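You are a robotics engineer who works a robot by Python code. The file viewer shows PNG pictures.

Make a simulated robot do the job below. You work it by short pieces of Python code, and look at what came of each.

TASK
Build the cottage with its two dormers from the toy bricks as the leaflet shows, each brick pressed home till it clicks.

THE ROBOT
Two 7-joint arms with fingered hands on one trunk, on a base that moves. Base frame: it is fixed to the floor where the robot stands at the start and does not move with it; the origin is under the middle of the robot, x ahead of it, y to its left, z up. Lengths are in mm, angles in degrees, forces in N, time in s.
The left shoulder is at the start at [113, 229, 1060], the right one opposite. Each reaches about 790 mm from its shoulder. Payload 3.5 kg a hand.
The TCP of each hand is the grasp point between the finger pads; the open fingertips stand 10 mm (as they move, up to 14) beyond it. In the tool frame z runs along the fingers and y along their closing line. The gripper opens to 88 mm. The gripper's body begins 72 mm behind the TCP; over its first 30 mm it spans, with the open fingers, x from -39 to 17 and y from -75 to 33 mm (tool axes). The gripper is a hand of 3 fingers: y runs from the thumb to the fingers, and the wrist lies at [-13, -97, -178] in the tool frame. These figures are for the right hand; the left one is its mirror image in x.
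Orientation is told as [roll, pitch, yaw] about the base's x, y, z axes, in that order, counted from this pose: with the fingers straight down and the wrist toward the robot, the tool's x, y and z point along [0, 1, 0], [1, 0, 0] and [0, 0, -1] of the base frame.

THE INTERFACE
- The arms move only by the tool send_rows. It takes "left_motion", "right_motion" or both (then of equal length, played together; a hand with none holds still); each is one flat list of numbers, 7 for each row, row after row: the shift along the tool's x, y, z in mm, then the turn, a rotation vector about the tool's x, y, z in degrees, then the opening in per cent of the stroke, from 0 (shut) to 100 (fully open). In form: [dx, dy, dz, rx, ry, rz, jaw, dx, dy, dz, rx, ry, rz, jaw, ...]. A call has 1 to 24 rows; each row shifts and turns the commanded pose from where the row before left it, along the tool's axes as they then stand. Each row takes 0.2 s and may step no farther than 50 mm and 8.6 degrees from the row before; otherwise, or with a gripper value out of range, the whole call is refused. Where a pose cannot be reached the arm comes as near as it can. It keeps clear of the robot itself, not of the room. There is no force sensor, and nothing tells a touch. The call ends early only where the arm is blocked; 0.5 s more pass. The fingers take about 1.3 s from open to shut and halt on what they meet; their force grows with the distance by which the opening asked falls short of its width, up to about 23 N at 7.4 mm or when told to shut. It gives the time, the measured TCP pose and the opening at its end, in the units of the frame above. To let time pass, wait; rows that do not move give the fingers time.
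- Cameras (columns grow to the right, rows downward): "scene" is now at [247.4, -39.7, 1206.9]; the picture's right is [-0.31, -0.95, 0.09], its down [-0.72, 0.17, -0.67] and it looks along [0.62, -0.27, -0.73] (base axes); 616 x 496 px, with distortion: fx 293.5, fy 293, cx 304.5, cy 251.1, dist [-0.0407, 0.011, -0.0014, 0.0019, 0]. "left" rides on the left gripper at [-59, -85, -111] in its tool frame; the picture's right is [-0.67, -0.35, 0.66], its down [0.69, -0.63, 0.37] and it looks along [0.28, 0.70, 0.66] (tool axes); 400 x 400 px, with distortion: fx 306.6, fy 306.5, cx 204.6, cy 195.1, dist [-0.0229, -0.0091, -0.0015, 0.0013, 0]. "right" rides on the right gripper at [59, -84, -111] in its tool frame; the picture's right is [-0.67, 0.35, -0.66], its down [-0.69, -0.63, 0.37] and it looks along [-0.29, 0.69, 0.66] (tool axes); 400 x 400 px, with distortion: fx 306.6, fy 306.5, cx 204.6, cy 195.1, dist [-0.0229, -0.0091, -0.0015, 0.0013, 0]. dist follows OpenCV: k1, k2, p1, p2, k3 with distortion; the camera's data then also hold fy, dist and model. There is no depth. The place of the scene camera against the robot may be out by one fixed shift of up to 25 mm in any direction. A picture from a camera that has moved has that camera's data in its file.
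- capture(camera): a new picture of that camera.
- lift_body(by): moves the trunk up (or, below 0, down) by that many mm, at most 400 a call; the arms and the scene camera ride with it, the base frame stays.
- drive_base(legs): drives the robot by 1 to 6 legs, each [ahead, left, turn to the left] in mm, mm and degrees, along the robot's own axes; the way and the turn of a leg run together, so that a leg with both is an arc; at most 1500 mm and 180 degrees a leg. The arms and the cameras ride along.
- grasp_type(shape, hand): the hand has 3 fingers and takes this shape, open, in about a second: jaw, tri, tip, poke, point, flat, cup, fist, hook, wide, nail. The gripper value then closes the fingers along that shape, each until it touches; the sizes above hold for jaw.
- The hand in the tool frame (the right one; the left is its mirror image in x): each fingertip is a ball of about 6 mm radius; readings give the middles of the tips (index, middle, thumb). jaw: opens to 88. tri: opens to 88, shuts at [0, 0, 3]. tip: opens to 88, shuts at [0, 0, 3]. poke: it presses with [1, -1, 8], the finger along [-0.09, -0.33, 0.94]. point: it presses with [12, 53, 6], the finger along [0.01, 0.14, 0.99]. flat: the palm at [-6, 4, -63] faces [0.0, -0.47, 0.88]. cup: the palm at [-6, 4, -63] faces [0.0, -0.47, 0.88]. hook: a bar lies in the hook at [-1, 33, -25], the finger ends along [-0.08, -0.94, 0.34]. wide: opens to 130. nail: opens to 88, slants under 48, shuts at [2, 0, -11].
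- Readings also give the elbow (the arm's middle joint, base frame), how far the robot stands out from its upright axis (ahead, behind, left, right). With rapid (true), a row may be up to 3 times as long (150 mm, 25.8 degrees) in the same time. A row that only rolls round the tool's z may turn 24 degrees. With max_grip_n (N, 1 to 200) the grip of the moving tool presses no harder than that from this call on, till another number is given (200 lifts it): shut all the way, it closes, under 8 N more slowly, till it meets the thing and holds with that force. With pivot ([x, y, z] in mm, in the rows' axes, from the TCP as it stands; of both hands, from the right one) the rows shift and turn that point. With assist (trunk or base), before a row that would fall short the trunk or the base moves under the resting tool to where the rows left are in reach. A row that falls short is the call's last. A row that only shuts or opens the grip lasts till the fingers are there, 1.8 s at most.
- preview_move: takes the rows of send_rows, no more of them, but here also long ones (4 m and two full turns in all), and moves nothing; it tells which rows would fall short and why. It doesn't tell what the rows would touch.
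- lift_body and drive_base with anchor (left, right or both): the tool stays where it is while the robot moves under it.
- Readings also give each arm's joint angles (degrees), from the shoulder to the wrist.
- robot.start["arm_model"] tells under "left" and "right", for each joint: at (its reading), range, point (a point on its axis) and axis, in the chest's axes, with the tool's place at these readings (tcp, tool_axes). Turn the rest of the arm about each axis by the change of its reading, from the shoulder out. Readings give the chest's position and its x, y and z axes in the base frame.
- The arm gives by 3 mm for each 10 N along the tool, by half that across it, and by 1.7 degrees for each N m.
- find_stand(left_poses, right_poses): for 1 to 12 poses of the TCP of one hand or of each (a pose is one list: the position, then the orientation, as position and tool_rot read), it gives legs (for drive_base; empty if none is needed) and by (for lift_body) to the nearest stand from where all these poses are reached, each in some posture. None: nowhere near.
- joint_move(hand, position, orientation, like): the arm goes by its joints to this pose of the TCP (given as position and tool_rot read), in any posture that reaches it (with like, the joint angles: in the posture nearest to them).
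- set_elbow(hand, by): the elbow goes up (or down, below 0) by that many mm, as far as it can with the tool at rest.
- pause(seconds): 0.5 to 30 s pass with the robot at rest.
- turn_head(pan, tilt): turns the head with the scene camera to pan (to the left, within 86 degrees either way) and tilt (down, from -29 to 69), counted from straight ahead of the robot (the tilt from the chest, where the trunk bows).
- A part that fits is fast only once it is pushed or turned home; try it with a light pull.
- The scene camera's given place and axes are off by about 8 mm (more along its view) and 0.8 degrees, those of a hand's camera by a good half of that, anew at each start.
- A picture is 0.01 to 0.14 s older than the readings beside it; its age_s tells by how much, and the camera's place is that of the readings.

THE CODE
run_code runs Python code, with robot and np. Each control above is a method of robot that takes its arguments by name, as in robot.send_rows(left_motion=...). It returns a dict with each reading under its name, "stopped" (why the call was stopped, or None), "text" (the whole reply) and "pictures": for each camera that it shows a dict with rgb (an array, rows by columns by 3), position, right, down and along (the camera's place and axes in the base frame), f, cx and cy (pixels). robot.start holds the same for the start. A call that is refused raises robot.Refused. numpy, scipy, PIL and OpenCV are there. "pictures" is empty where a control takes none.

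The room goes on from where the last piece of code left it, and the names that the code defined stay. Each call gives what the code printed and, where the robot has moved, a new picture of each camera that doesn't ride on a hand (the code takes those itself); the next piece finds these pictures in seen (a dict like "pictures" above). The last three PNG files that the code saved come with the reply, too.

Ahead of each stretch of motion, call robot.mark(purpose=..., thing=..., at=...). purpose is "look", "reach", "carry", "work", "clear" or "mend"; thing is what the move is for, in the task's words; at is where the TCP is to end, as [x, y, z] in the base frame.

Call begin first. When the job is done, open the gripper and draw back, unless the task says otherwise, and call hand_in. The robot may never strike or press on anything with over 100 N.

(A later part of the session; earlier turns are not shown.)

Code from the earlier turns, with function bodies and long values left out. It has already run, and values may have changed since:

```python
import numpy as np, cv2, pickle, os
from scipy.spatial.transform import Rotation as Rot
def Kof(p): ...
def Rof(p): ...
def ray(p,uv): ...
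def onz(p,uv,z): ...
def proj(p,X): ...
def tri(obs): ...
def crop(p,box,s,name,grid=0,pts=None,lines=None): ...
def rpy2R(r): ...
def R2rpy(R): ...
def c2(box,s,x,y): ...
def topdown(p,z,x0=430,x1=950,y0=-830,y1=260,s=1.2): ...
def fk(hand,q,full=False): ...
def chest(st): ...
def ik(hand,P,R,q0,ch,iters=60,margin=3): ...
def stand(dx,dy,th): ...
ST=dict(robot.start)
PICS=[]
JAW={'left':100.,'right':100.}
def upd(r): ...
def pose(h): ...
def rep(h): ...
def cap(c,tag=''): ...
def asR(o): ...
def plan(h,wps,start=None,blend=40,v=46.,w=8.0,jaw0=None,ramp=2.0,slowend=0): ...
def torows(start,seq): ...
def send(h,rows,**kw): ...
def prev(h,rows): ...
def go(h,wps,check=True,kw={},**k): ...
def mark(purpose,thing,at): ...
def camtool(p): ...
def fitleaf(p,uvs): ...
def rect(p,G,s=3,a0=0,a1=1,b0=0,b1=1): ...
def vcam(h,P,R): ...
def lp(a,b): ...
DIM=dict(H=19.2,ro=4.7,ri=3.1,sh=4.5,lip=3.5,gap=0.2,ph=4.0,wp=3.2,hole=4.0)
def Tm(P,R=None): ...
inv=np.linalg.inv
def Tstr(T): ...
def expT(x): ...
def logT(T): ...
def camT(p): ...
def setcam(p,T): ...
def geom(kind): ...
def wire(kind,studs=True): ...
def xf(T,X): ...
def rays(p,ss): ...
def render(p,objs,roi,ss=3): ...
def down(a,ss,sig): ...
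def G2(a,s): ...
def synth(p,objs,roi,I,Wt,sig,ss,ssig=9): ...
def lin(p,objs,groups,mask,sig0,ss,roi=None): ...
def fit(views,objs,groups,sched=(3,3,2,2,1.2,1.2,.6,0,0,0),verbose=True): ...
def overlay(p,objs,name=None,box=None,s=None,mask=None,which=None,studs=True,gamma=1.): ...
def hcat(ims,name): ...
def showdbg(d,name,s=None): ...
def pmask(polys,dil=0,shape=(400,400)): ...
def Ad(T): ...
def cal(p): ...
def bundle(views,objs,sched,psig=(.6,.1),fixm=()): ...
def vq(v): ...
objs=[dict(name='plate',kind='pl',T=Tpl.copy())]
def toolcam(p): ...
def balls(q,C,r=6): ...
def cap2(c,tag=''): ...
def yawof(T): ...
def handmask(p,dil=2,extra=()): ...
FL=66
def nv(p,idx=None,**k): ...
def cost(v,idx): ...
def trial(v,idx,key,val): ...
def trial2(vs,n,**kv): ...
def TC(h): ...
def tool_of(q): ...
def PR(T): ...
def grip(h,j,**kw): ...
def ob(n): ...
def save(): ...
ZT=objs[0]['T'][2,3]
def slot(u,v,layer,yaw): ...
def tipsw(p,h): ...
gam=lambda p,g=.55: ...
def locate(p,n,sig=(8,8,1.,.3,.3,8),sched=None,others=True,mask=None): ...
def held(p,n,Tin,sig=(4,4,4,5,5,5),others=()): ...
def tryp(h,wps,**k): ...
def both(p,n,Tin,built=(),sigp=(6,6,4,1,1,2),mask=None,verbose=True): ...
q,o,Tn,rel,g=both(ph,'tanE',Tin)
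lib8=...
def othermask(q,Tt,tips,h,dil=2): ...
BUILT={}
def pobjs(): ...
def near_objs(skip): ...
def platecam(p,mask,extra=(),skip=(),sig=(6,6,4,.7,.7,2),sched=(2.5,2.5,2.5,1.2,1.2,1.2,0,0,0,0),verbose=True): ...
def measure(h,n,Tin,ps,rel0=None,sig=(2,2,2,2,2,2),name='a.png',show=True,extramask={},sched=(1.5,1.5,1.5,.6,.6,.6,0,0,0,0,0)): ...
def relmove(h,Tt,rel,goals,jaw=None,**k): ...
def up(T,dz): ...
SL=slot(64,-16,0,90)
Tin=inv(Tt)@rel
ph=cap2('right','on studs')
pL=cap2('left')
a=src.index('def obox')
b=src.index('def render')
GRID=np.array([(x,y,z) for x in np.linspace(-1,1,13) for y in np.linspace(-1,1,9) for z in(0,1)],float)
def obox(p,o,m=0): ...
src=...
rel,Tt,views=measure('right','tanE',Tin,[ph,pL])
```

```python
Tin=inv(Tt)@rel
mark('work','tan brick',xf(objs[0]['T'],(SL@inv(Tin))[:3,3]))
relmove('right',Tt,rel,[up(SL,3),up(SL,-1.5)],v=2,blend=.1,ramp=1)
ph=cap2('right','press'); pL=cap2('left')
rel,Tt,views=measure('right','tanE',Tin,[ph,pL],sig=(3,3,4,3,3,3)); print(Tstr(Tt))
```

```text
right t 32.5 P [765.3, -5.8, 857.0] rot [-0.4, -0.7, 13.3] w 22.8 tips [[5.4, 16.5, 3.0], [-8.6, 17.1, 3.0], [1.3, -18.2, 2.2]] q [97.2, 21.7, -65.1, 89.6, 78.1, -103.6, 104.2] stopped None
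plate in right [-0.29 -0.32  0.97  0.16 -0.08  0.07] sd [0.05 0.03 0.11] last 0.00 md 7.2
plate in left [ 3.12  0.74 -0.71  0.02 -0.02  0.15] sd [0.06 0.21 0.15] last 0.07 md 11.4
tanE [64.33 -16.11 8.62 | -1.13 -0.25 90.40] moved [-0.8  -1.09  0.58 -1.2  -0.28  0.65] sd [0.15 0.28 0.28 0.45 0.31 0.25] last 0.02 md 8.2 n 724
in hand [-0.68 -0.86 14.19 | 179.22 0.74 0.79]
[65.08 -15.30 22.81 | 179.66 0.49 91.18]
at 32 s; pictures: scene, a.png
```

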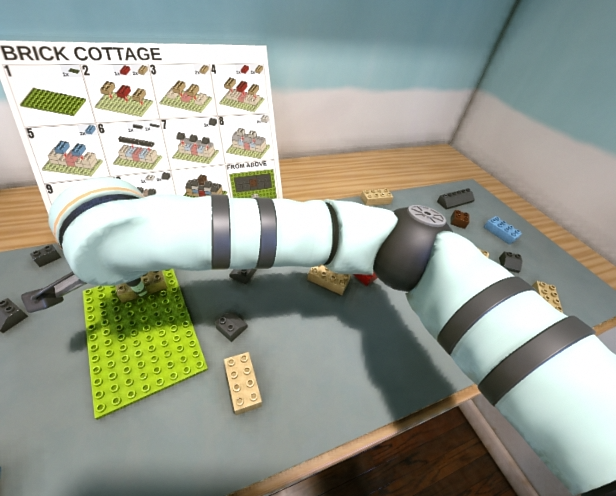

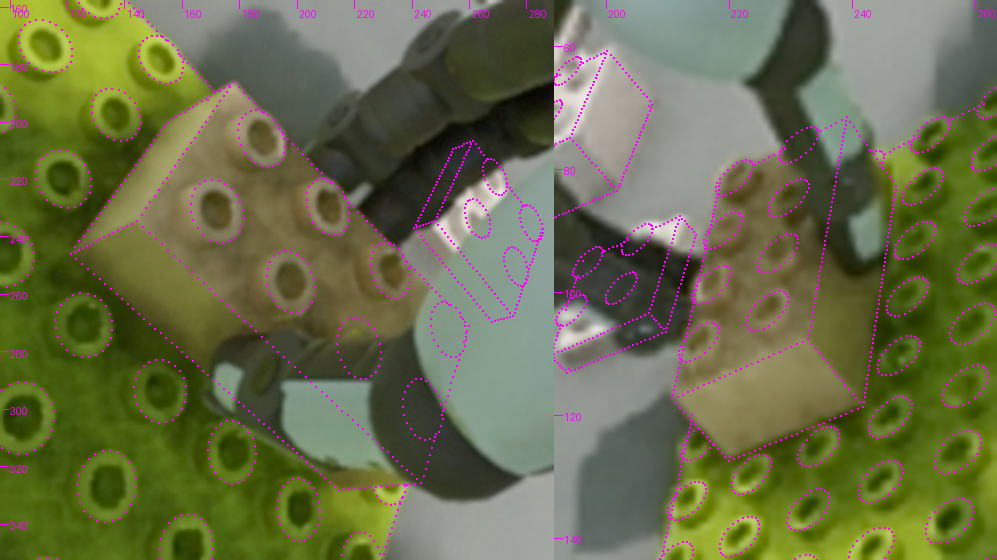

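```python
Tin=inv(Tt)@rel
send('right',[[0,0,1,0,0,0,0],[0,0,2,0,0,0,0],[0,0,2,0,0,0,0],[0,0,1,0,0,0,0]],max_grip_n=20); rep('right')
ph=cap2('right','press'); pL=cap2('left')
rel,Tt,views=measure('right','tanE',Tin,[ph,pL],rel0=up(SL,1),sig=(2,2,3,2,2,2)); print(Tstr(Tt))
```

```text
right t 33.6 P [766.2, -7.0, 851.2] rot [-0.5, -0.8, 13.5] w 18.6 tips [[5.1, 15.5, 2.7], [-9.3, 15.3, 4.1], [0.4, -16.1, 1.6]] q [96.6, 21.7, -65.5, 89.7, 77.1, -103.1, 104.1] stopped None
plate in right [ 0.46 -0.81  0.08 -0.02 -0.2   0.14] sd [0.04 0.03 0.1 ] last 0.00 md 6.8
plate in left [ 3.5   0.56 -0.73 -0.01 -0.02  0.18] sd [0.06 0.2  0.15] last 0.05 md 11.3
tanE [64.38 -16.13 8.15 | 0.41 -0.78 90.32] moved [-0.13 -0.38  0.76  0.41 -0.78  0.32] sd [0.16 0.33 0.3  0.45 0.34 0.3 ] last 0.01 md 8.3 n 584
in hand [0.27 -0.68 9.06 | -179.09 1.29 0.85]
[64.99 -16.30 17.22 | 179.50 0.51 91.15]
at 34 s; pictures: scene, a.png
```

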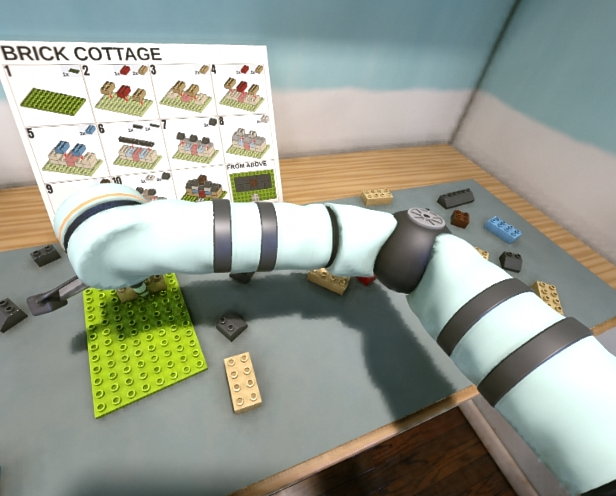

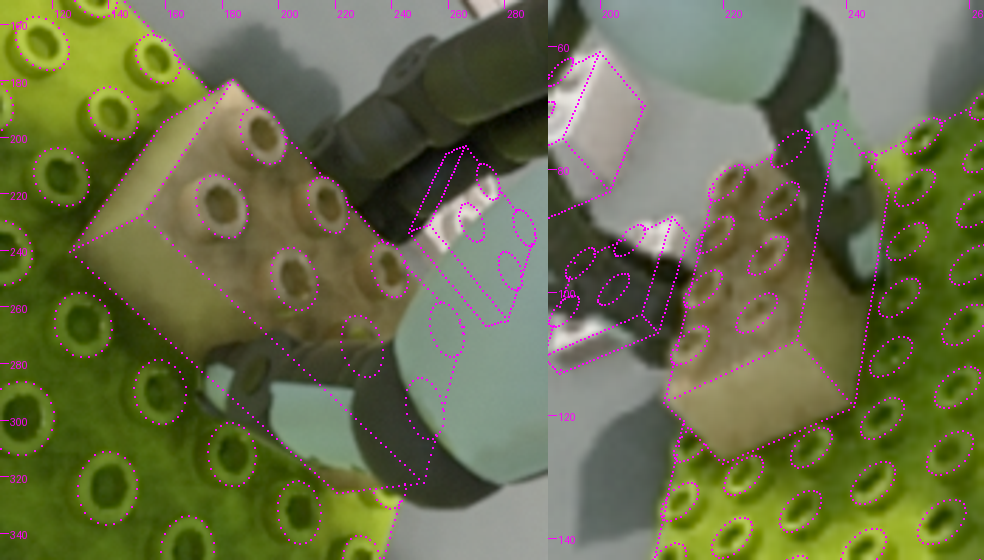

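```python
send('right',[[0,0,-1,0,0,0,42],[0,0,-1,0,0,0,42],[0,0,-10,0,0,0,42],[0,0,-12,0,0,0,40],[0,0,-5,0,0,0,10],[0,0,0,0,0,0,0]],max_grip_n=200); rep('right')
ph=cap2('right','above'); pL=cap2('left')
rel,Tt,views=measure('right','tanE',Tin,[ph,pL],rel0=up(SL,1.5),sig=(2,2,3,2,2,2)); print(Tstr(Tt))
```

```text
right t 36.1 P [764.6, -6.3, 875.7] rot [-0.5, -0.5, 13.4] w 0.0 tips [[5.0, 2.1, 3.1], [-9.2, 1.3, 3.4], [-1.1, -3.6, 1.6]] q [99.3, 22.3, -64.0, 90.1, 81.2, -105.9, 104.9] stopped None
plate in right [-0.92 -1.12  1.2   0.26  0.01  0.09] sd [0.05 0.05 0.15] last 0.00 md 7.5
plate in left [ 2.29  0.71 -0.7  -0.01 -0.02  0.14] sd [0.06 0.21 0.15] last 0.06 md 12.3
tanE [63.89 -15.80 8.17 | 0.06 -0.88 90.09] moved [ 0.21  0.12  0.27  0.06 -0.88  0.1 ] sd [0.15 0.22 0.22 0.48 0.3  0.24] last 0.16 md 8.5 n 1311
in hand [0.05 -0.79 34.82 | -179.52 1.57 1.06]
[64.42 -15.40 43.00 | 179.59 0.70 91.14]
at 37 s; pictures: scene, a.png
```

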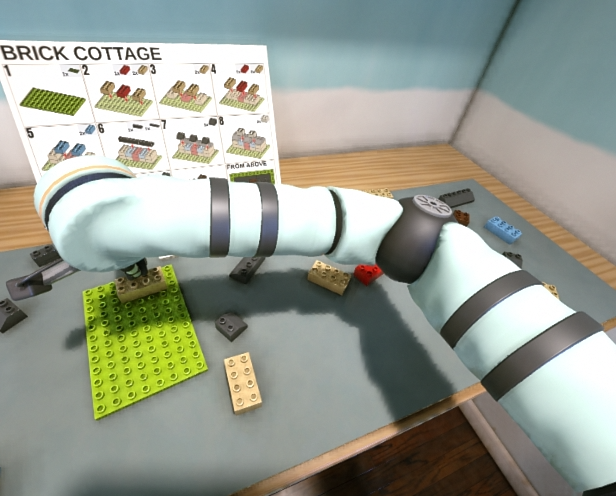

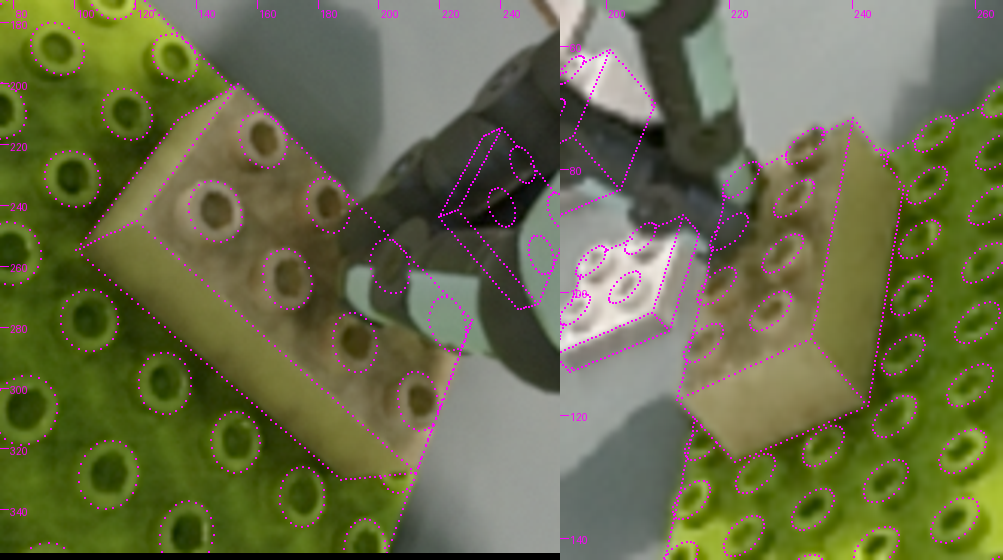

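```python
z0=Tt[2,3]; zc=z0
def down_(h,d,j=0,step=4,**kw):
    n=int(np.ceil(abs(d)/step)); send(h,[[0,0,d/n,0,0,0,j]]*n,**kw); rep(h)
down_('right',15); zc-=15
ph=cap2('right','press'); pL=cap2('left')
rel,Tt,views=measure('right','tanE',Tin,[ph,pL],rel0=up(SL,1),sig=(2,2,3,2,2,2)); print(Tstr(Tt),'give',Tt[2,3]-zc)
```

```text
right t 40.1 P [764.6, -7.6, 863.2] rot [-0.6, -0.6, 13.3] w 0.0 tips [[4.4, -12.1, -3.8], [-8.1, -8.6, -2.6], [-3.1, 13.7, -6.3]] q [97.8, 22.0, -64.7, 90.1, 79.1, -104.7, 104.7] stopped None
plate in right [-2.83  1.74 -4.13 -0.51  1.53 -1.89] sd [0.18 0.19 0.51] last 0.29 md 10.6
plate in left [-2.23  2.07 -2.57  0.11 -0.13  2.05] sd [0.13 0.39 0.29] last 0.14 md 19.6
tanE [57.34 -11.61 11.82 | 0.95 -1.74 93.29] moved [ 4.7   6.56  4.42  0.96 -1.77  3.28] sd [0.17 0.22 0.29 0.6  0.38 0.32] last 0.48 md 10.3 n 1362
in hand [5.71 -7.37 24.15 | -176.94 1.66 -0.10]
[64.13 -16.99 36.22 | 177.89 -0.09 93.12] give 8.224706486814128
at 40 s; pictures: scene, a.png
```

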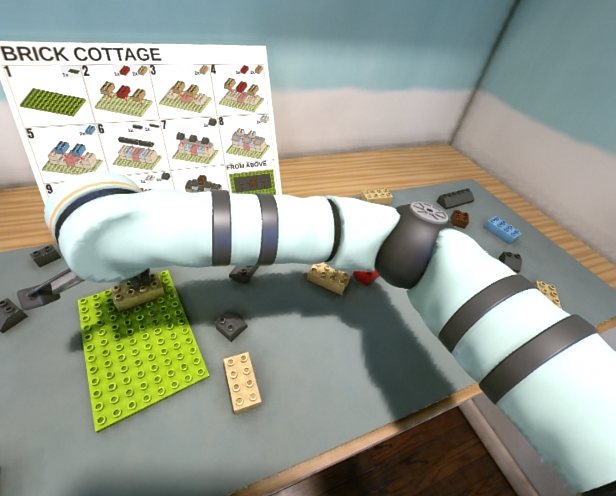

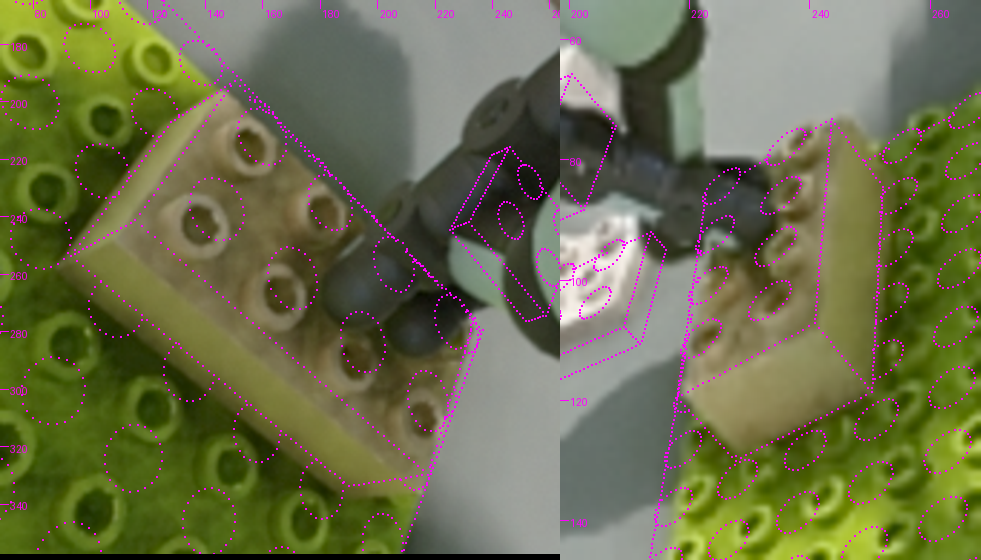

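```python
mark('mend','tan brick',pose('right')[0]+[0,0,24])
send('right',[[0,0,-6,0,0,0,0],[0,0,-10,0,0,0,0],[0,0,-10,0,0,0,0]]); rep('right')
r=upd(robot.grasp_type(shape='poke',hand='right')); rep('right'); print(ST['right_shape'])
ph=cap2('right','poke'); pL=cap2('left'); pS=cap2('scene')
hcat([crop(gam(ph,.7),(0,0,400,400),2,None,grid=50,lines=balls(toolcam(ph),ph['st']['right_fingertips'])),crop(gam(pL,.7),(130,0,400,200),3,None,grid=50)],'a.png')
```

```text
right t 41.3 P [763.9, -5.4, 888.4] rot [-0.5, -0.5, 13.4] w 0.0 tips [[5.2, -3.0, 2.8], [-9.3, -5.2, -0.1], [-0.3, 9.7, -3.1]] q [100.5, 22.5, -63.2, 90.0, 83.0, -106.9, 105.0] stopped None
right t 43.0 P [763.8, -5.3, 888.3] rot [-0.5, -0.5, 13.4] w 0.0 tips [[6.4, 4.4, 3.7], [-9.6, -3.0, -31.9], [6.3, 19.2, -37.2]] q [100.4, 22.5, -63.2, 90.0, 82.9, -106.9, 105.0] stopped None
poke
at 43 s; pictures: scene, a.png
```

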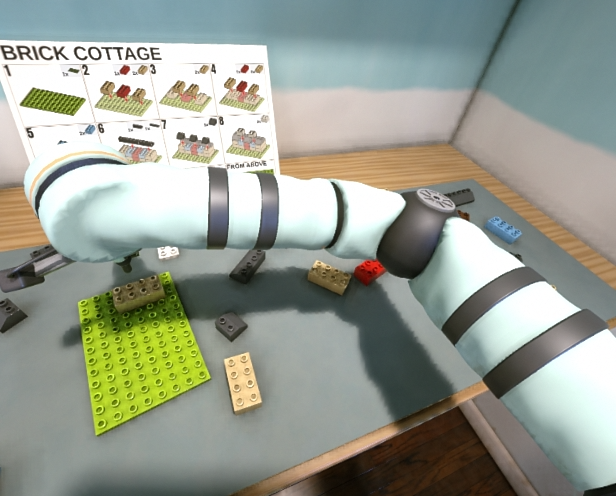

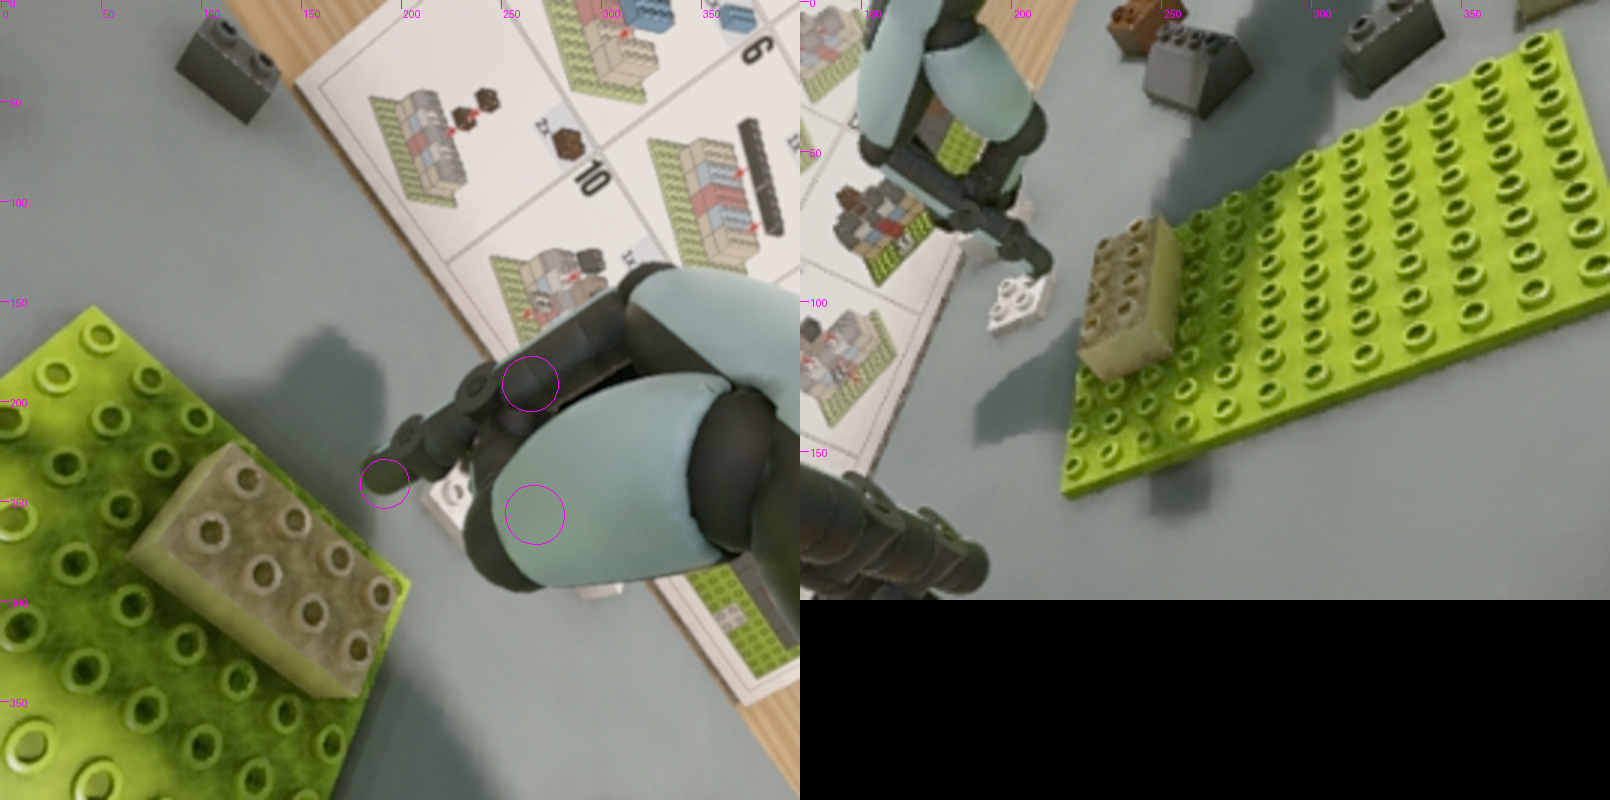

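```python
q=cal(ph); A,B=onz(q,[(47,152.5),(205,291)],ZT+6.4); print(A,B,np.linalg.norm(A-B))
d=A-B; yw=np.degrees(np.arctan2(d[1],d[0]))-90; Rz=Rot.from_euler('z',yw,degrees=True).as_matrix(); C=(A+B)/2-Rz@[96,0,0]
objs[0]['T']=Tm([C[0],C[1],ZT],yw); print(Tstr(objs[0]['T']))
def replate(p,mask=None,extra=()):
    q=platecam(p,handmask(p) if mask is None else mask,extra,[e['name'] for e in extra]); T=camT(cal(p))@inv(camT(q)); objs[0]['T']=Tm([T[0,3],T[1,3],ZT],yawof(T)); print('plate',Tstr(T))
    for k,Tk in BUILT.items(): ob(k)['T']=objs[0]['T']@Tk
    return T
replate(ph,extra=[dict(name='tanE',kind='b4',T=up(SL,1))])
rel,Tt,views=measure('right','tanE',Tin,[ph,pL],rel0=up(SL,1),sig=(2,2,3,2,2,2)); print(Tstr(Tt))
```

```text
[759.64  81.22 838.25] [791.   -42.67 838.25] 127.79484744877988
[682.25 -4.28 831.85 | 0.00 0.00 14.21]
plate in right [-0.46  0.25  1.08  0.32 -0.01  0.16] sd [0.06 0.06 0.23] last 0.01 md 7.9
plate [681.74 -4.15 832.93 | 0.32 -0.01 14.37]
plate in right [ 0.    0.    1.09  0.32 -0.01 -0.  ] sd [0.06 0.06 0.23] last 0.01 md 8.0
plate in left [ 1.87  0.58 -0.56 -0.04 -0.04 -0.12] sd [0.05 0.19 0.14] last 0.03 md 10.5
tanE [63.89 -15.85 6.96 | -0.03 -0.39 89.98] moved [ 0.15  0.11 -0.44 -0.03 -0.39 -0.02] sd [0.12 0.15 0.16 0.33 0.23 0.15] last 0.01 md 7.8 n 1630
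in hand [6.18 -15.14 47.76 | -179.55 1.13 -0.85]
[78.53 -21.64 54.93 | 179.51 0.73 89.12]
at 43 s; pictures: a.png
```

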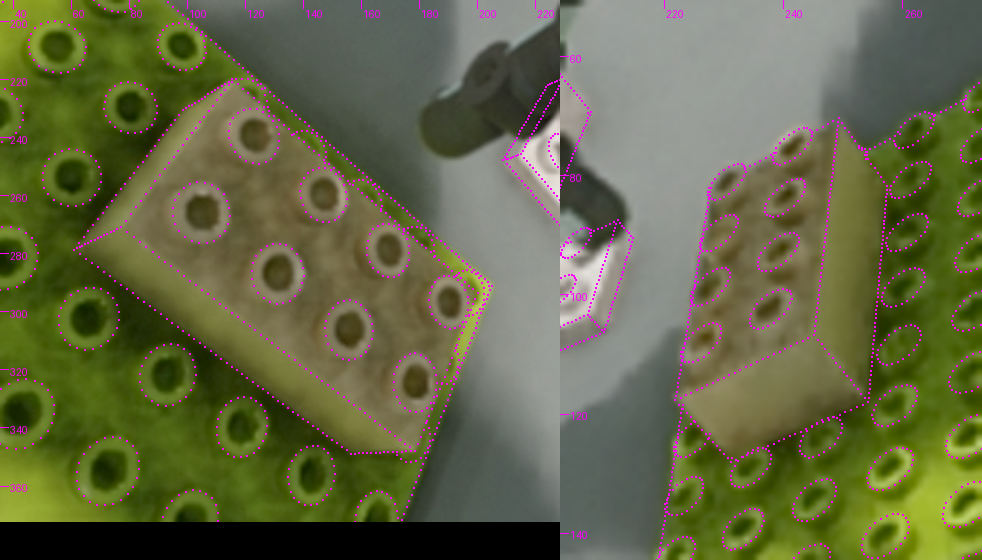

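```python
def pokeR(h,yaw,d=(-.05,-.27,.96)):
    d=np.array(d)*[1 if h=='right' else -1,1,1]; d=d/np.linalg.norm(d)
    ax=np.cross(d,[0,0,1.]); Rt=Rot.from_rotvec(ax/np.linalg.norm(ax)*np.arccos(d[2])).as_matrix()
    return rpy2R([0,0,yaw])@Rt
def vert(h,Rw,dz,n,j=0,**kw):
    d=Rw.T@np.array([0,0,dz/n]); send(h,[list(d)+[0,0,0,j]]*n,**kw); rep(h)
tip=np.array(ST['right_fingertips'][0]); Rk=pokeR('right',0); C=np.array([64,-16,6.4+19.2+6])
Pk=C-Rk@tip; print(Pk,R2rpy(Rk))
mark('work','tan brick',xf(objs[0]['T'],Pk))
s,seq=plan('right',[(Pk+[0,0,14],Rk,0),(Pk+[0,0,-6],Rk,0)],start=PR(Tt),blend=8,v=14,slowend=2); send('right',torows(s,seq)); rep('right'); zc=Pk[2]-6
ph=cap2('right','poke'); pL=cap2('left')
rel,Tt,views=measure('right','tanE',Tin,[ph,pL],rel0=up(SL,.5),sig=(2,2,3,2,2,2)); print(Tstr(Tt),'give',Tt[:3,3]-[Pk[0],Pk[1],zc],'tip',xf(Tt,ST['right_fingertips'][0]))
```

```text
[ 58.81 -22.55  33.65] [  2.98 -15.69  -0.41]
right t 44.9 P [746.1, -11.2, 859.0] rot [3.0, -15.8, 13.7] w 0.0 tips [[3.9, -12.0, -1.6], [-8.7, -2.8, -38.6], [0.2, 0.0, -31.6]] q [92.2, 26.4, -68.3, 106.6, 60.1, -103.7, 115.9] stopped None
plate in right [ 3.56 -1.12 -0.16  0.26 -0.16  0.29] sd [0.06 0.03 0.08] last 0.00 md 6.5
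plate in left [ 5.75  1.06 -0.16  0.14 -0.25  0.26] sd [0.07 0.23 0.17] last 1.52 md 13.1
tanE [64.42 -15.16 5.92 | -0.22 -2.38 90.67] moved [ 0.8  -0.42 -0.98 -0.21 -2.38  0.67] sd [0.19 0.35 0.24 0.39 0.37 0.38] last 0.07 md 15.7 n 1069
in hand [6.13 3.34 22.42 | -164.73 -0.32 -0.60]
[55.24 -22.35 26.31 | 164.53 -2.85 90.18] give [-3.57  0.2  -1.34] tip [ 43.23 -18.41  24.85]
at 45 s; pictures: scene, a.png
```

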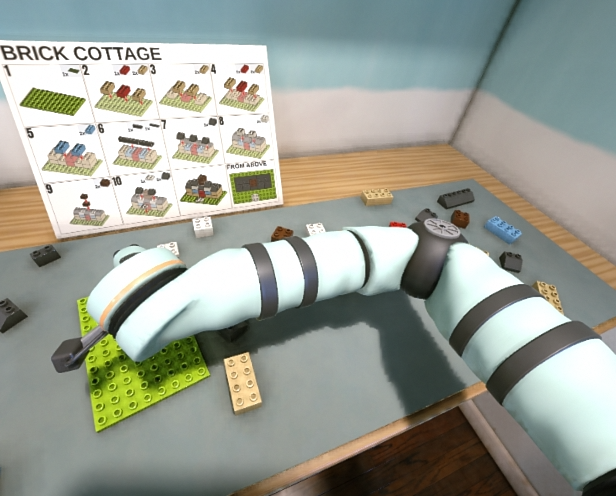

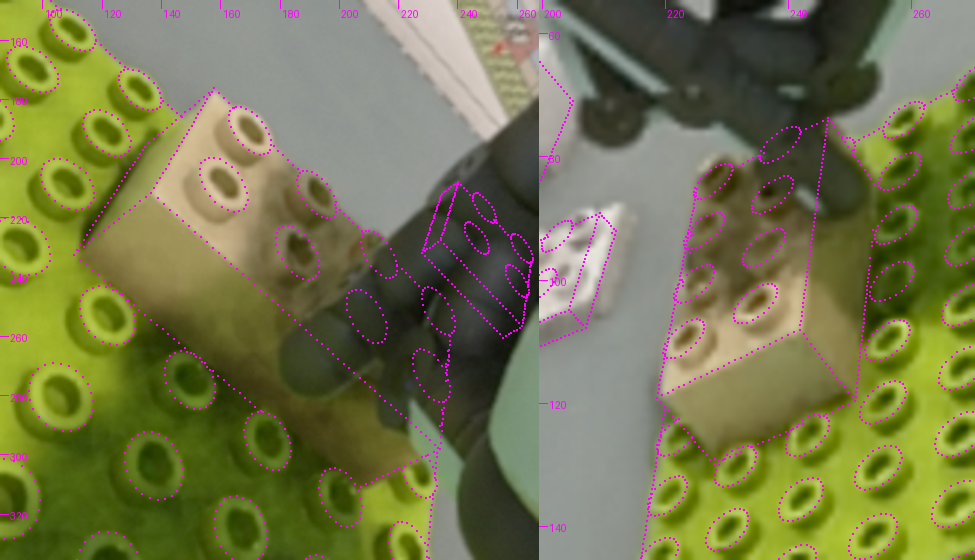

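```python
P,Rw=pose('right')
mark('mend','tan brick',P+[0,0,20])
d=Rw.T@np.array([-2,0,10.]); send('right',[list(d)+[0,0,0,0],list(Rw.T@np.array([0,0,12.]))+[0,0,0,100],[0,0,0,0,0,0,100]]); rep('right')
ph=cap2('right','poke'); pL=cap2('left')
replate(ph,extra=[dict(name='tanE',kind='b4',T=up(SL,.3))])
rel,Tt,views=measure('right','tanE',Tin,[ph,pL],rel0=up(SL,.5),sig=(2,2,3,2,2,2)); print(Tstr(Tt),'tip',xf(Tt,ST['right_fingertips'][0]))
hcat([crop(gam(ph,.7),(100,100,400,400),2,None,grid=50,lines=balls(toolcam(ph),ph['st']['right_fingertips'])),crop(gam(pL,.7),(170,0,330,150),4,None,grid=50)],'b.png')
```

```text
right t 46.0 P [742.7, -12.7, 880.2] rot [3.0, -15.8, 13.8] w 0.0 tips [[3.9, -12.0, -1.6], [-8.3, -3.4, -39.9], [0.5, -0.6, -31.2]] q [94.0, 27.0, -66.3, 107.8, 63.9, -106.5, 116.4] stopped None
plate in right [ 4.12 -0.17  0.38  0.12 -0.25  0.29] sd [0.08 0.04 0.13] last 0.01 md 7.6
plate [685.77 -3.30 832.25 | 0.12 -0.25 14.65]
plate in right [-0.01 -0.    0.4   0.12 -0.25  0.  ] sd [0.08 0.04 0.13] last 0.00 md 7.7
plate in left [ 1.71  0.79 -0.58  0.11 -0.01 -0.17] sd [0.06 0.2  0.15] last 0.01 md 12.3
tanE [63.30 -14.86 6.87 | 0.34 -2.01 90.61] moved [ 1.09  0.69 -0.02  0.35 -2.01  0.63] sd [0.17 0.29 0.21 0.42 0.32 0.34] last 0.19 md 13.6 n 1490
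in hand [5.89 -0.11 43.06 | -164.18 -0.65 -0.62]
[51.96 -22.81 48.07 | 164.54 -2.80 90.19] tip [ 39.95 -18.87  46.6 ]
at 46 s; pictures: scene, a.png, b.png
```

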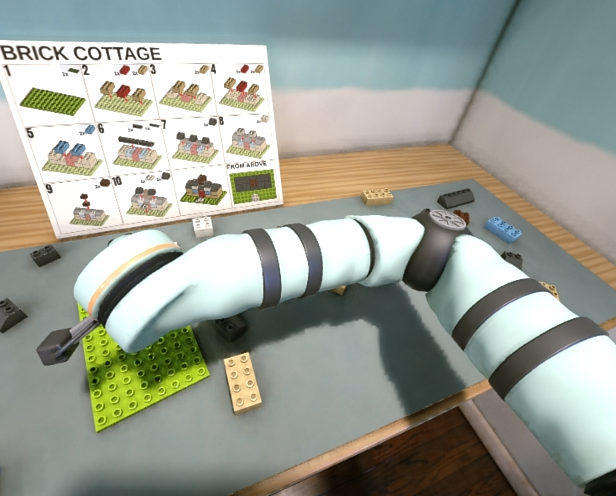

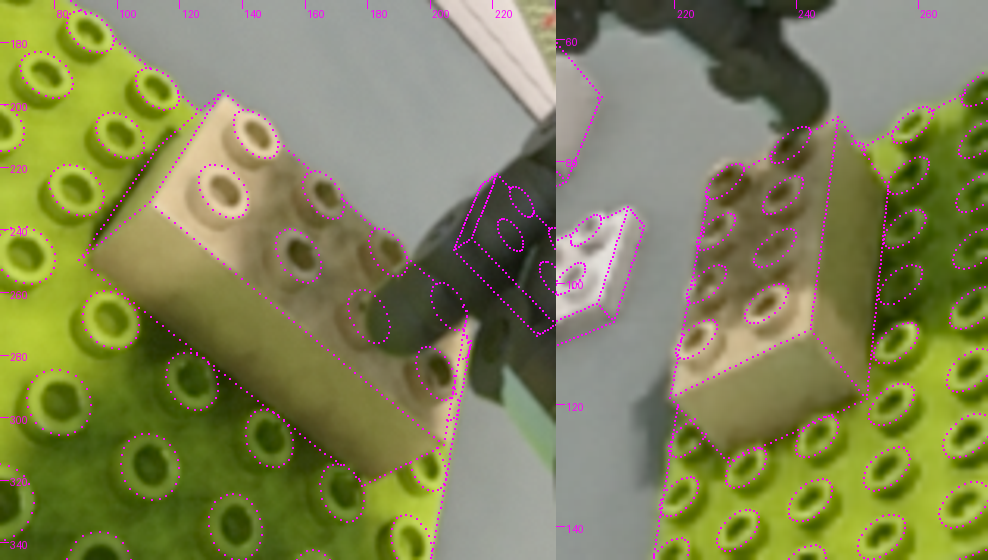

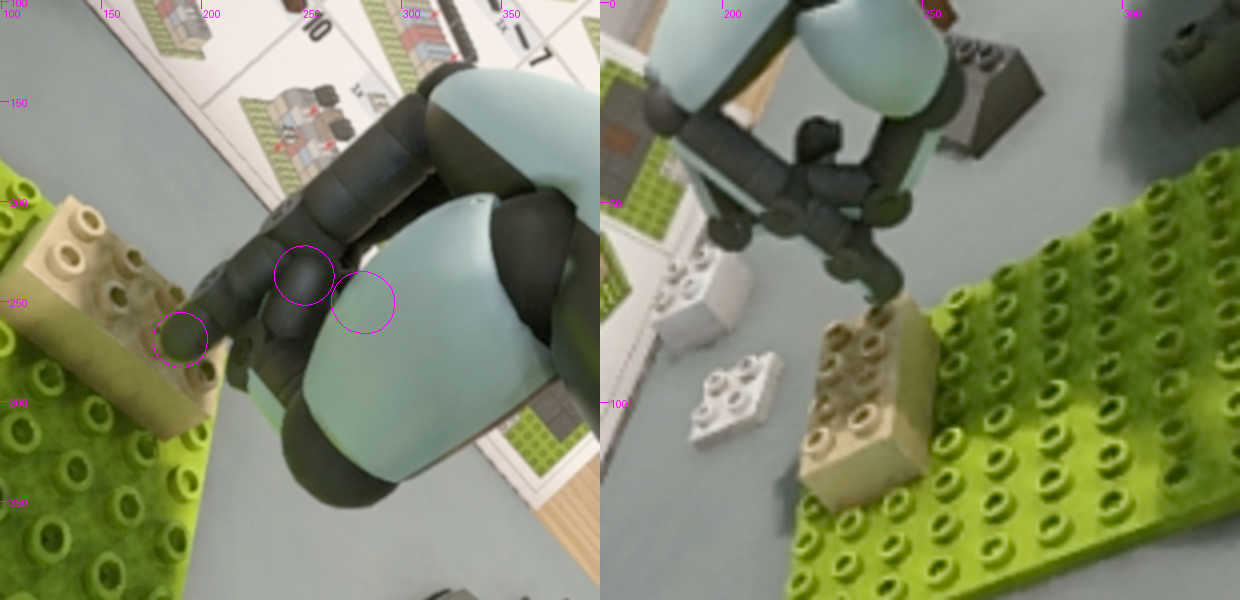

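```python
r=upd(robot.grasp_type(shape='poke',hand='right')); rep('right'); print(r['text'][r['text'].find('right_position'):])
ph=cap2('right','poke'); pL=cap2('left')
hcat([crop(gam(ph,.7),(100,100,400,400),2,None,grid=50,lines=balls(toolcam(ph),ph['st']['right_fingertips'])),crop(gam(pL,.7),(170,0,330,150),4,None,grid=50)],'b.png')
```

```text
right t 46.9 P [742.6, -12.6, 880.2] rot [3.0, -15.8, 13.8] w 0.0 tips [[3.9, -12.0, -1.6], [-8.3, -3.4, -39.9], [0.5, -0.6, -31.2]] q [94.0, 27.0, -66.3, 107.8, 63.8, -106.5, 116.4] stopped None
right_position: [742.6, -12.6, 880.2]
right_tool_rot: [3.0, -15.8, 13.8]
right_gripper_width: 0.0
right_shape: poke
right_fingertips: [[3.9, -12.0, -1.6], [-8.3, -3.4, -39.9], [0.5, -0.6, -31.2]]
right_joint angles: [94.0, 27.0, -66.3, 107.8, 63.8, -106.5, 116.4]
right_elbow: [620.4, -356.1, 995.0]
trunk travel left (down, up): [-125.0, 330.0]
robot x, y, heading: [203.0, -107.3, -0.1]
stands out: [570.0, 262.0, 585.0, 316.0]
chest position: [263.8, -104.5, 1036.7]
chest axes: [[0.9581, -0.0004, -0.2863], [-0.0001, 1.0, -0.0015], [0.2863, 0.0015, 0.9581]]
head pan, tilt: [-18.6, 31.8]
at 47 s; pictures: scene, b.png
```

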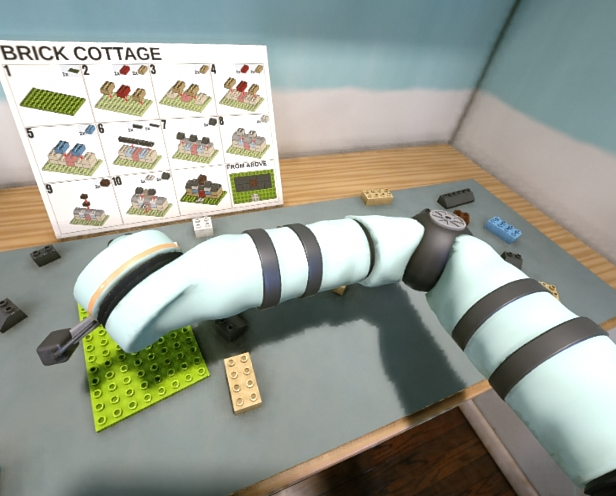

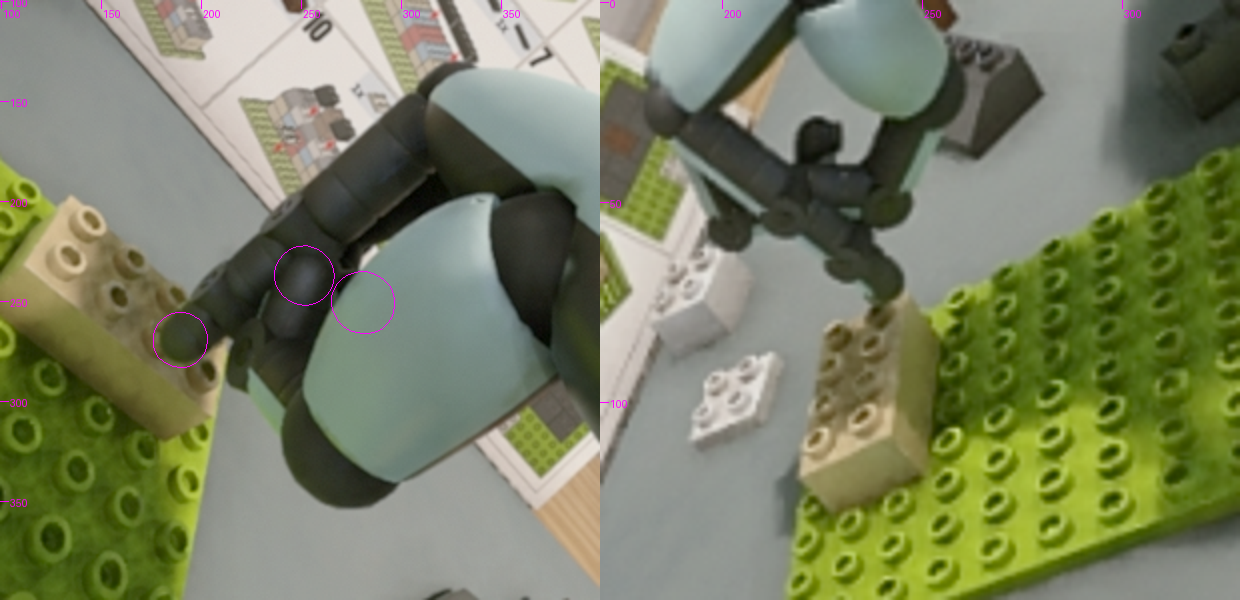

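```python
r=upd(robot.grasp_type(shape='jaw',hand='right')); rep('right'); JAW['right']=100
Rk=rpy2R([0,0,0]); Pk=np.array([64.,-16+1,6.4+19.2+4+9.3])
mark('work','tan brick',xf(objs[0]['T'],Pk))
s,seq=plan('right',[(Pk+[0,0,10],Rk,12),(Pk+[0,0,3],Rk,12)],start=PR(Tt),blend=4,v=6,w=4); rows=torows(s,seq)
for i,r_ in enumerate(rows): r_[6]=max(12,100-22*(i+1))
send('right',rows); rep('right')
ph=cap2('right','above'); pL=cap2('left')
rel,Tt,views=measure('right','tanE',Tin,[ph,pL],rel0=up(SL,.5),sig=(2,2,3,2,2,2)); print(Tstr(Tt),'tips',xf(Tt,ST['right_fingertips']))
```

```text
right t 47.8 P [742.6, -12.6, 880.2] rot [3.0, -15.8, 13.8] w 79.0 tips [[3.9, 44.8, 3.9], [-9.8, 46.0, 3.1], [-1.5, -45.8, 2.7]] q [94.0, 27.0, -66.3, 107.8, 63.8, -106.5, 116.4] stopped None
right t 49.8 P [751.6, -1.3, 875.0] rot [0.5, -0.2, 14.3] w 10.7 tips [[5.0, 11.5, 4.3], [-9.4, 11.3, 3.9], [-0.1, -11.9, 2.9]] q [98.6, 22.0, -63.5, 91.9, 81.4, -106.5, 106.0] stopped None
plate in right [-0.44  0.19  0.73  0.23 -0.03 -0.09] sd [0.06 0.05 0.16] last 0.00 md 8.0
plate in left [ 1.75  0.64 -0.61 -0.04  0.01 -0.15] sd [0.05 0.2  0.15] last 0.01 md 11.2
tanE [63.24 -15.19 6.51 | 1.37 -2.11 90.23] moved [ 0.83  0.78 -0.41  1.38 -2.1   0.26] sd [0.18 0.24 0.27 0.5  0.36 0.25] last 0.12 md 8.5 n 1197
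in hand [-0.94 -1.99 35.42 | -178.56 1.90 -0.49]
[65.19 -14.39 41.94 | 179.93 -0.21 89.74] tips [[ 76.72  -9.43  37.67]
 [ 76.45 -23.83  38.01]
 [ 53.29 -14.43  39.02]]
at 50 s; pictures: scene, a.png
```

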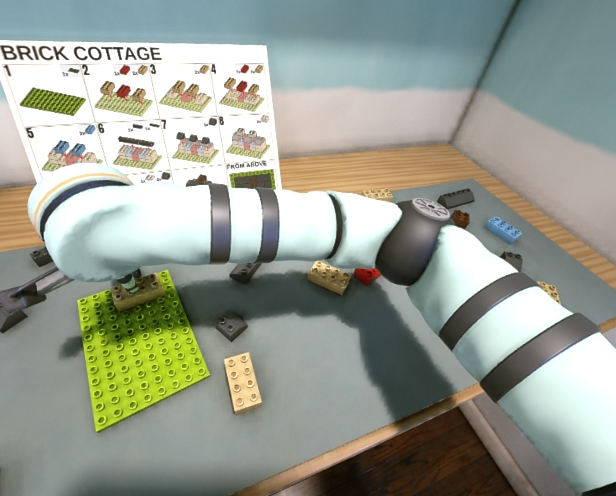

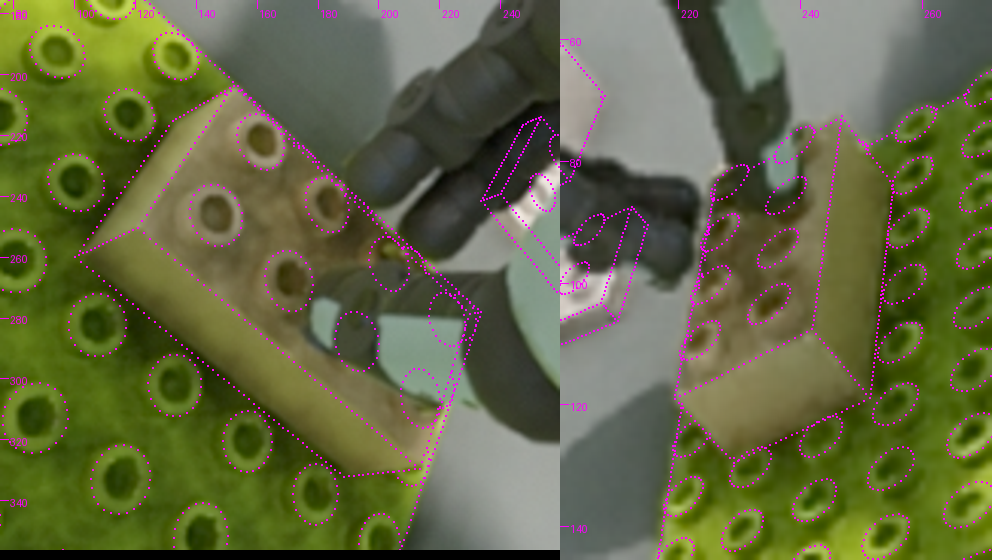

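```python
zc=Tt[2,3]-11; Ttc=Tt.copy()
send('right',[[-.3,-.5,1,0,0,0,7],[0,-.4,2,0,0,0,7],[0,0,3,0,0,0,7],[0,0,3,0,0,0,7],[0,0,2,0,0,0,7]]); rep('right')
ph=cap2('right','press'); pL=cap2('left')
rel,Tt,views=measure('right','tanE',Tin,[ph,pL],rel0=up(SL,.3),sig=(2,2,3,2,2,2)); print(Tstr(Tt),'give',Tt[2,3]-zc,'tips',xf(Tt,ST['right_fingertips']))
```

```text
right t 51.0 P [753.4, -0.9, 870.1] rot [0.6, -0.6, 14.2] w 7.0 tips [[4.7, 7.8, 3.0], [-9.7, 8.2, 3.4], [-0.5, -10.4, 1.9]] q [97.9, 21.9, -63.8, 92.0, 80.1, -105.7, 105.9] stopped None
plate in right [ 0.44 -0.21  0.92  0.13 -0.15 -0.06] sd [0.06 0.04 0.15] last 0.00 md 7.5
plate in left [ 1.41 -0.59  0.77 -0.03 -0.02 -0.1 ] sd [0.05 0.2  0.15] last 0.01 md 11.5
tanE [62.05 -13.82 6.88 | 1.95 -2.95 90.40] moved [ 2.23  1.97  0.07  1.97 -2.94  0.46] sd [0.19 0.25 0.27 0.51 0.36 0.28] last 0.09 md 9.4 n 1119
in hand [0.34 -3.01 30.17 | -177.66 2.60 -0.63]
[64.86 -14.36 37.07 | 179.62 -0.36 89.76] give 6.13298143335733 tips [[ 72.7   -9.68  34.15]
 [ 73.04 -24.08  33.66]
 [ 54.47 -14.81  35.1 ]]
at 51 s; pictures: scene, a.png
```

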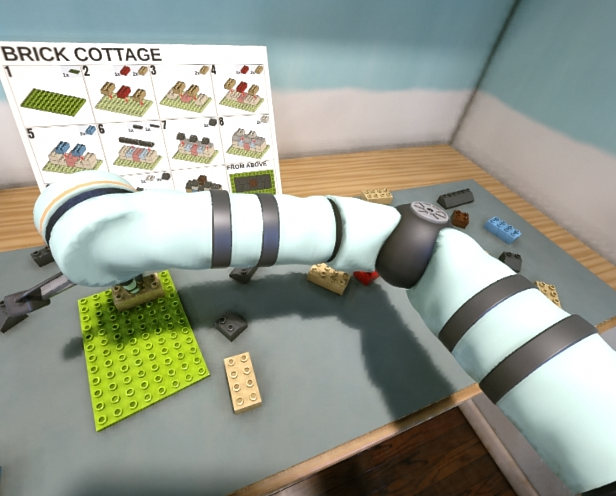

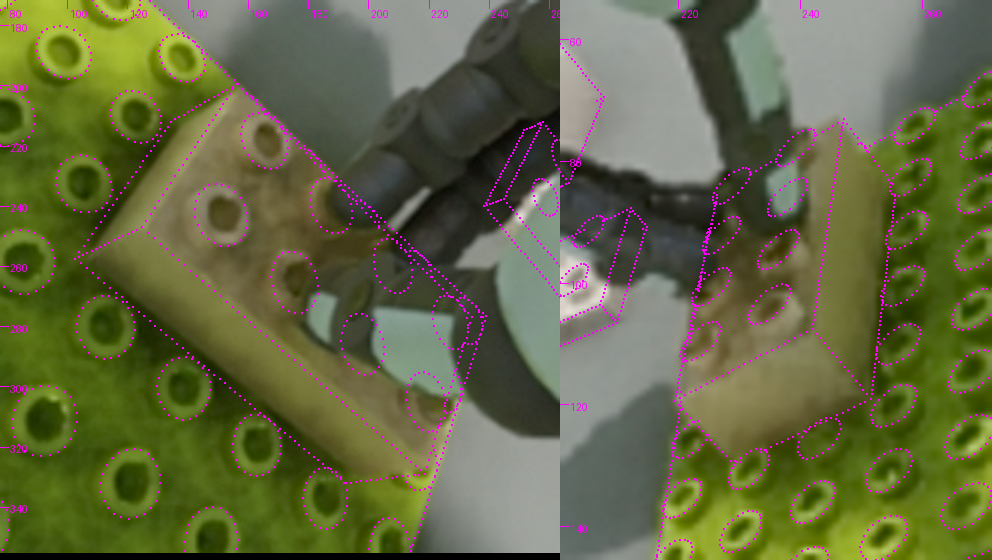

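```python
src=open('lib4.py').read()
src=src.replace("        F=[]\n        for f in fs:","""        dmin=np.full(len(X),99.,np.float32)
        for k2,o2 in enumerate(objs):
            if k2==k or o2['kind']=='pl' and o['T'][2,3]-o2['T'][2,3]>25: continue
            M2=inv(o2['T'])@o['T']
            if np.linalg.norm(M2[:3,3])>(170 if 'pl' in(o['kind'],o2['kind']) else 100): continue
            a2,b2,h2=geom(o2['kind'])[3]; Y=xf(M2,X); dd=np.sqrt(np.maximum(np.abs(Y[:,0])-a2,0)**2+np.maximum(np.abs(Y[:,1])-b2,0)**2+np.maximum(np.abs(Y[:,2]-h2/2)-h2/2,0)**2)
            up_=(pt==0)|(pt>5)
            ok=np.where(up_,Y[:,2]<h2-3,(np.abs(Y[:,0])<a2-1)&(np.abs(Y[:,1])<b2-1)|(dd>1.5)); dmin=np.minimum(dmin,np.where(ok,dd,99))
        if dmin.min()<15:
            up_=(pt==0)|(pt>5); fs+=[up_*np.exp(-dmin/1.5),up_*np.exp(-dmin/5),(~up_)*np.exp(-dmin/3)]
        F=[]
        for f in fs:""")
open('lib4.py','w').write(src); exec(src)
SEAT=(.25,.25,3,1.,1.,.3)
for a,b in [(PICS[i],PICS[i+1]) for i in range(19,len(PICS)-1) if PICS[i]['cam']=='right' and PICS[i+1]['cam']=='left']: print(a['id'],a['tag'],end='; ')
print()
rel,Tt,views=measure('right','tanE',Tin,[ph,pL],rel0=up(SL,.8),sig=(2,2,3,2,2,2),name='a.png')
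rel,Tt,views=measure('right','tanE',Tin,[ph,pL],rel0=up(SL,.8),sig=SEAT,name='b.png')
o=[dict(name='x',kind='b4',T=rel)]+pobjs(); d=lin(views[0][0],o,[([0],rel)],views[0][1],0,3); showdbg(d[1],'c.png')
```

```text
26 hover place; 29 on studs; 31 press; 33 press; 35 above; 37 press; 39 poke; 42 poke; 44 poke; 46 poke; 48 above; 50 press; 
plate in right [ 0.45 -0.22  0.92  0.13 -0.16 -0.05] sd [0.06 0.04 0.15] last 0.00 md 7.3
plate in left [ 1.41 -0.53  0.82 -0.02 -0.02 -0.1 ] sd [0.05 0.2  0.14] last 0.00 md 11.6
tanE [63.79 -15.65 6.10 | 0.84 -1.29 90.23] moved [ 0.34  0.21 -1.11  0.85 -1.29  0.24] sd [0.14 0.19 0.24 0.42 0.3  0.22] last 0.09 md 6.7 n 1042
in hand [-1.49 -1.25 30.95 | -178.78 0.93 -0.47]
plate in right [ 0.45 -0.22  0.92  0.13 -0.16 -0.05] sd [0.06 0.04 0.15] last 0.00 md 7.3
plate in left [ 1.41 -0.53  0.82 -0.02 -0.02 -0.1 ] sd [0.05 0.2  0.14] last 0.00 md 11.6
tanE [63.99 -15.87 6.03 | 0.51 -0.90 90.09] moved [ 0.12  0.   -1.17  0.51 -0.9   0.09] sd [0.11 0.15 0.22 0.37 0.26 0.17] last 0.04 md 6.7 n 1044
in hand [-1.71 -1.05 31.02 | -179.12 0.54 -0.33]
at 51 s; pictures: a.png, b.png, c.png
```

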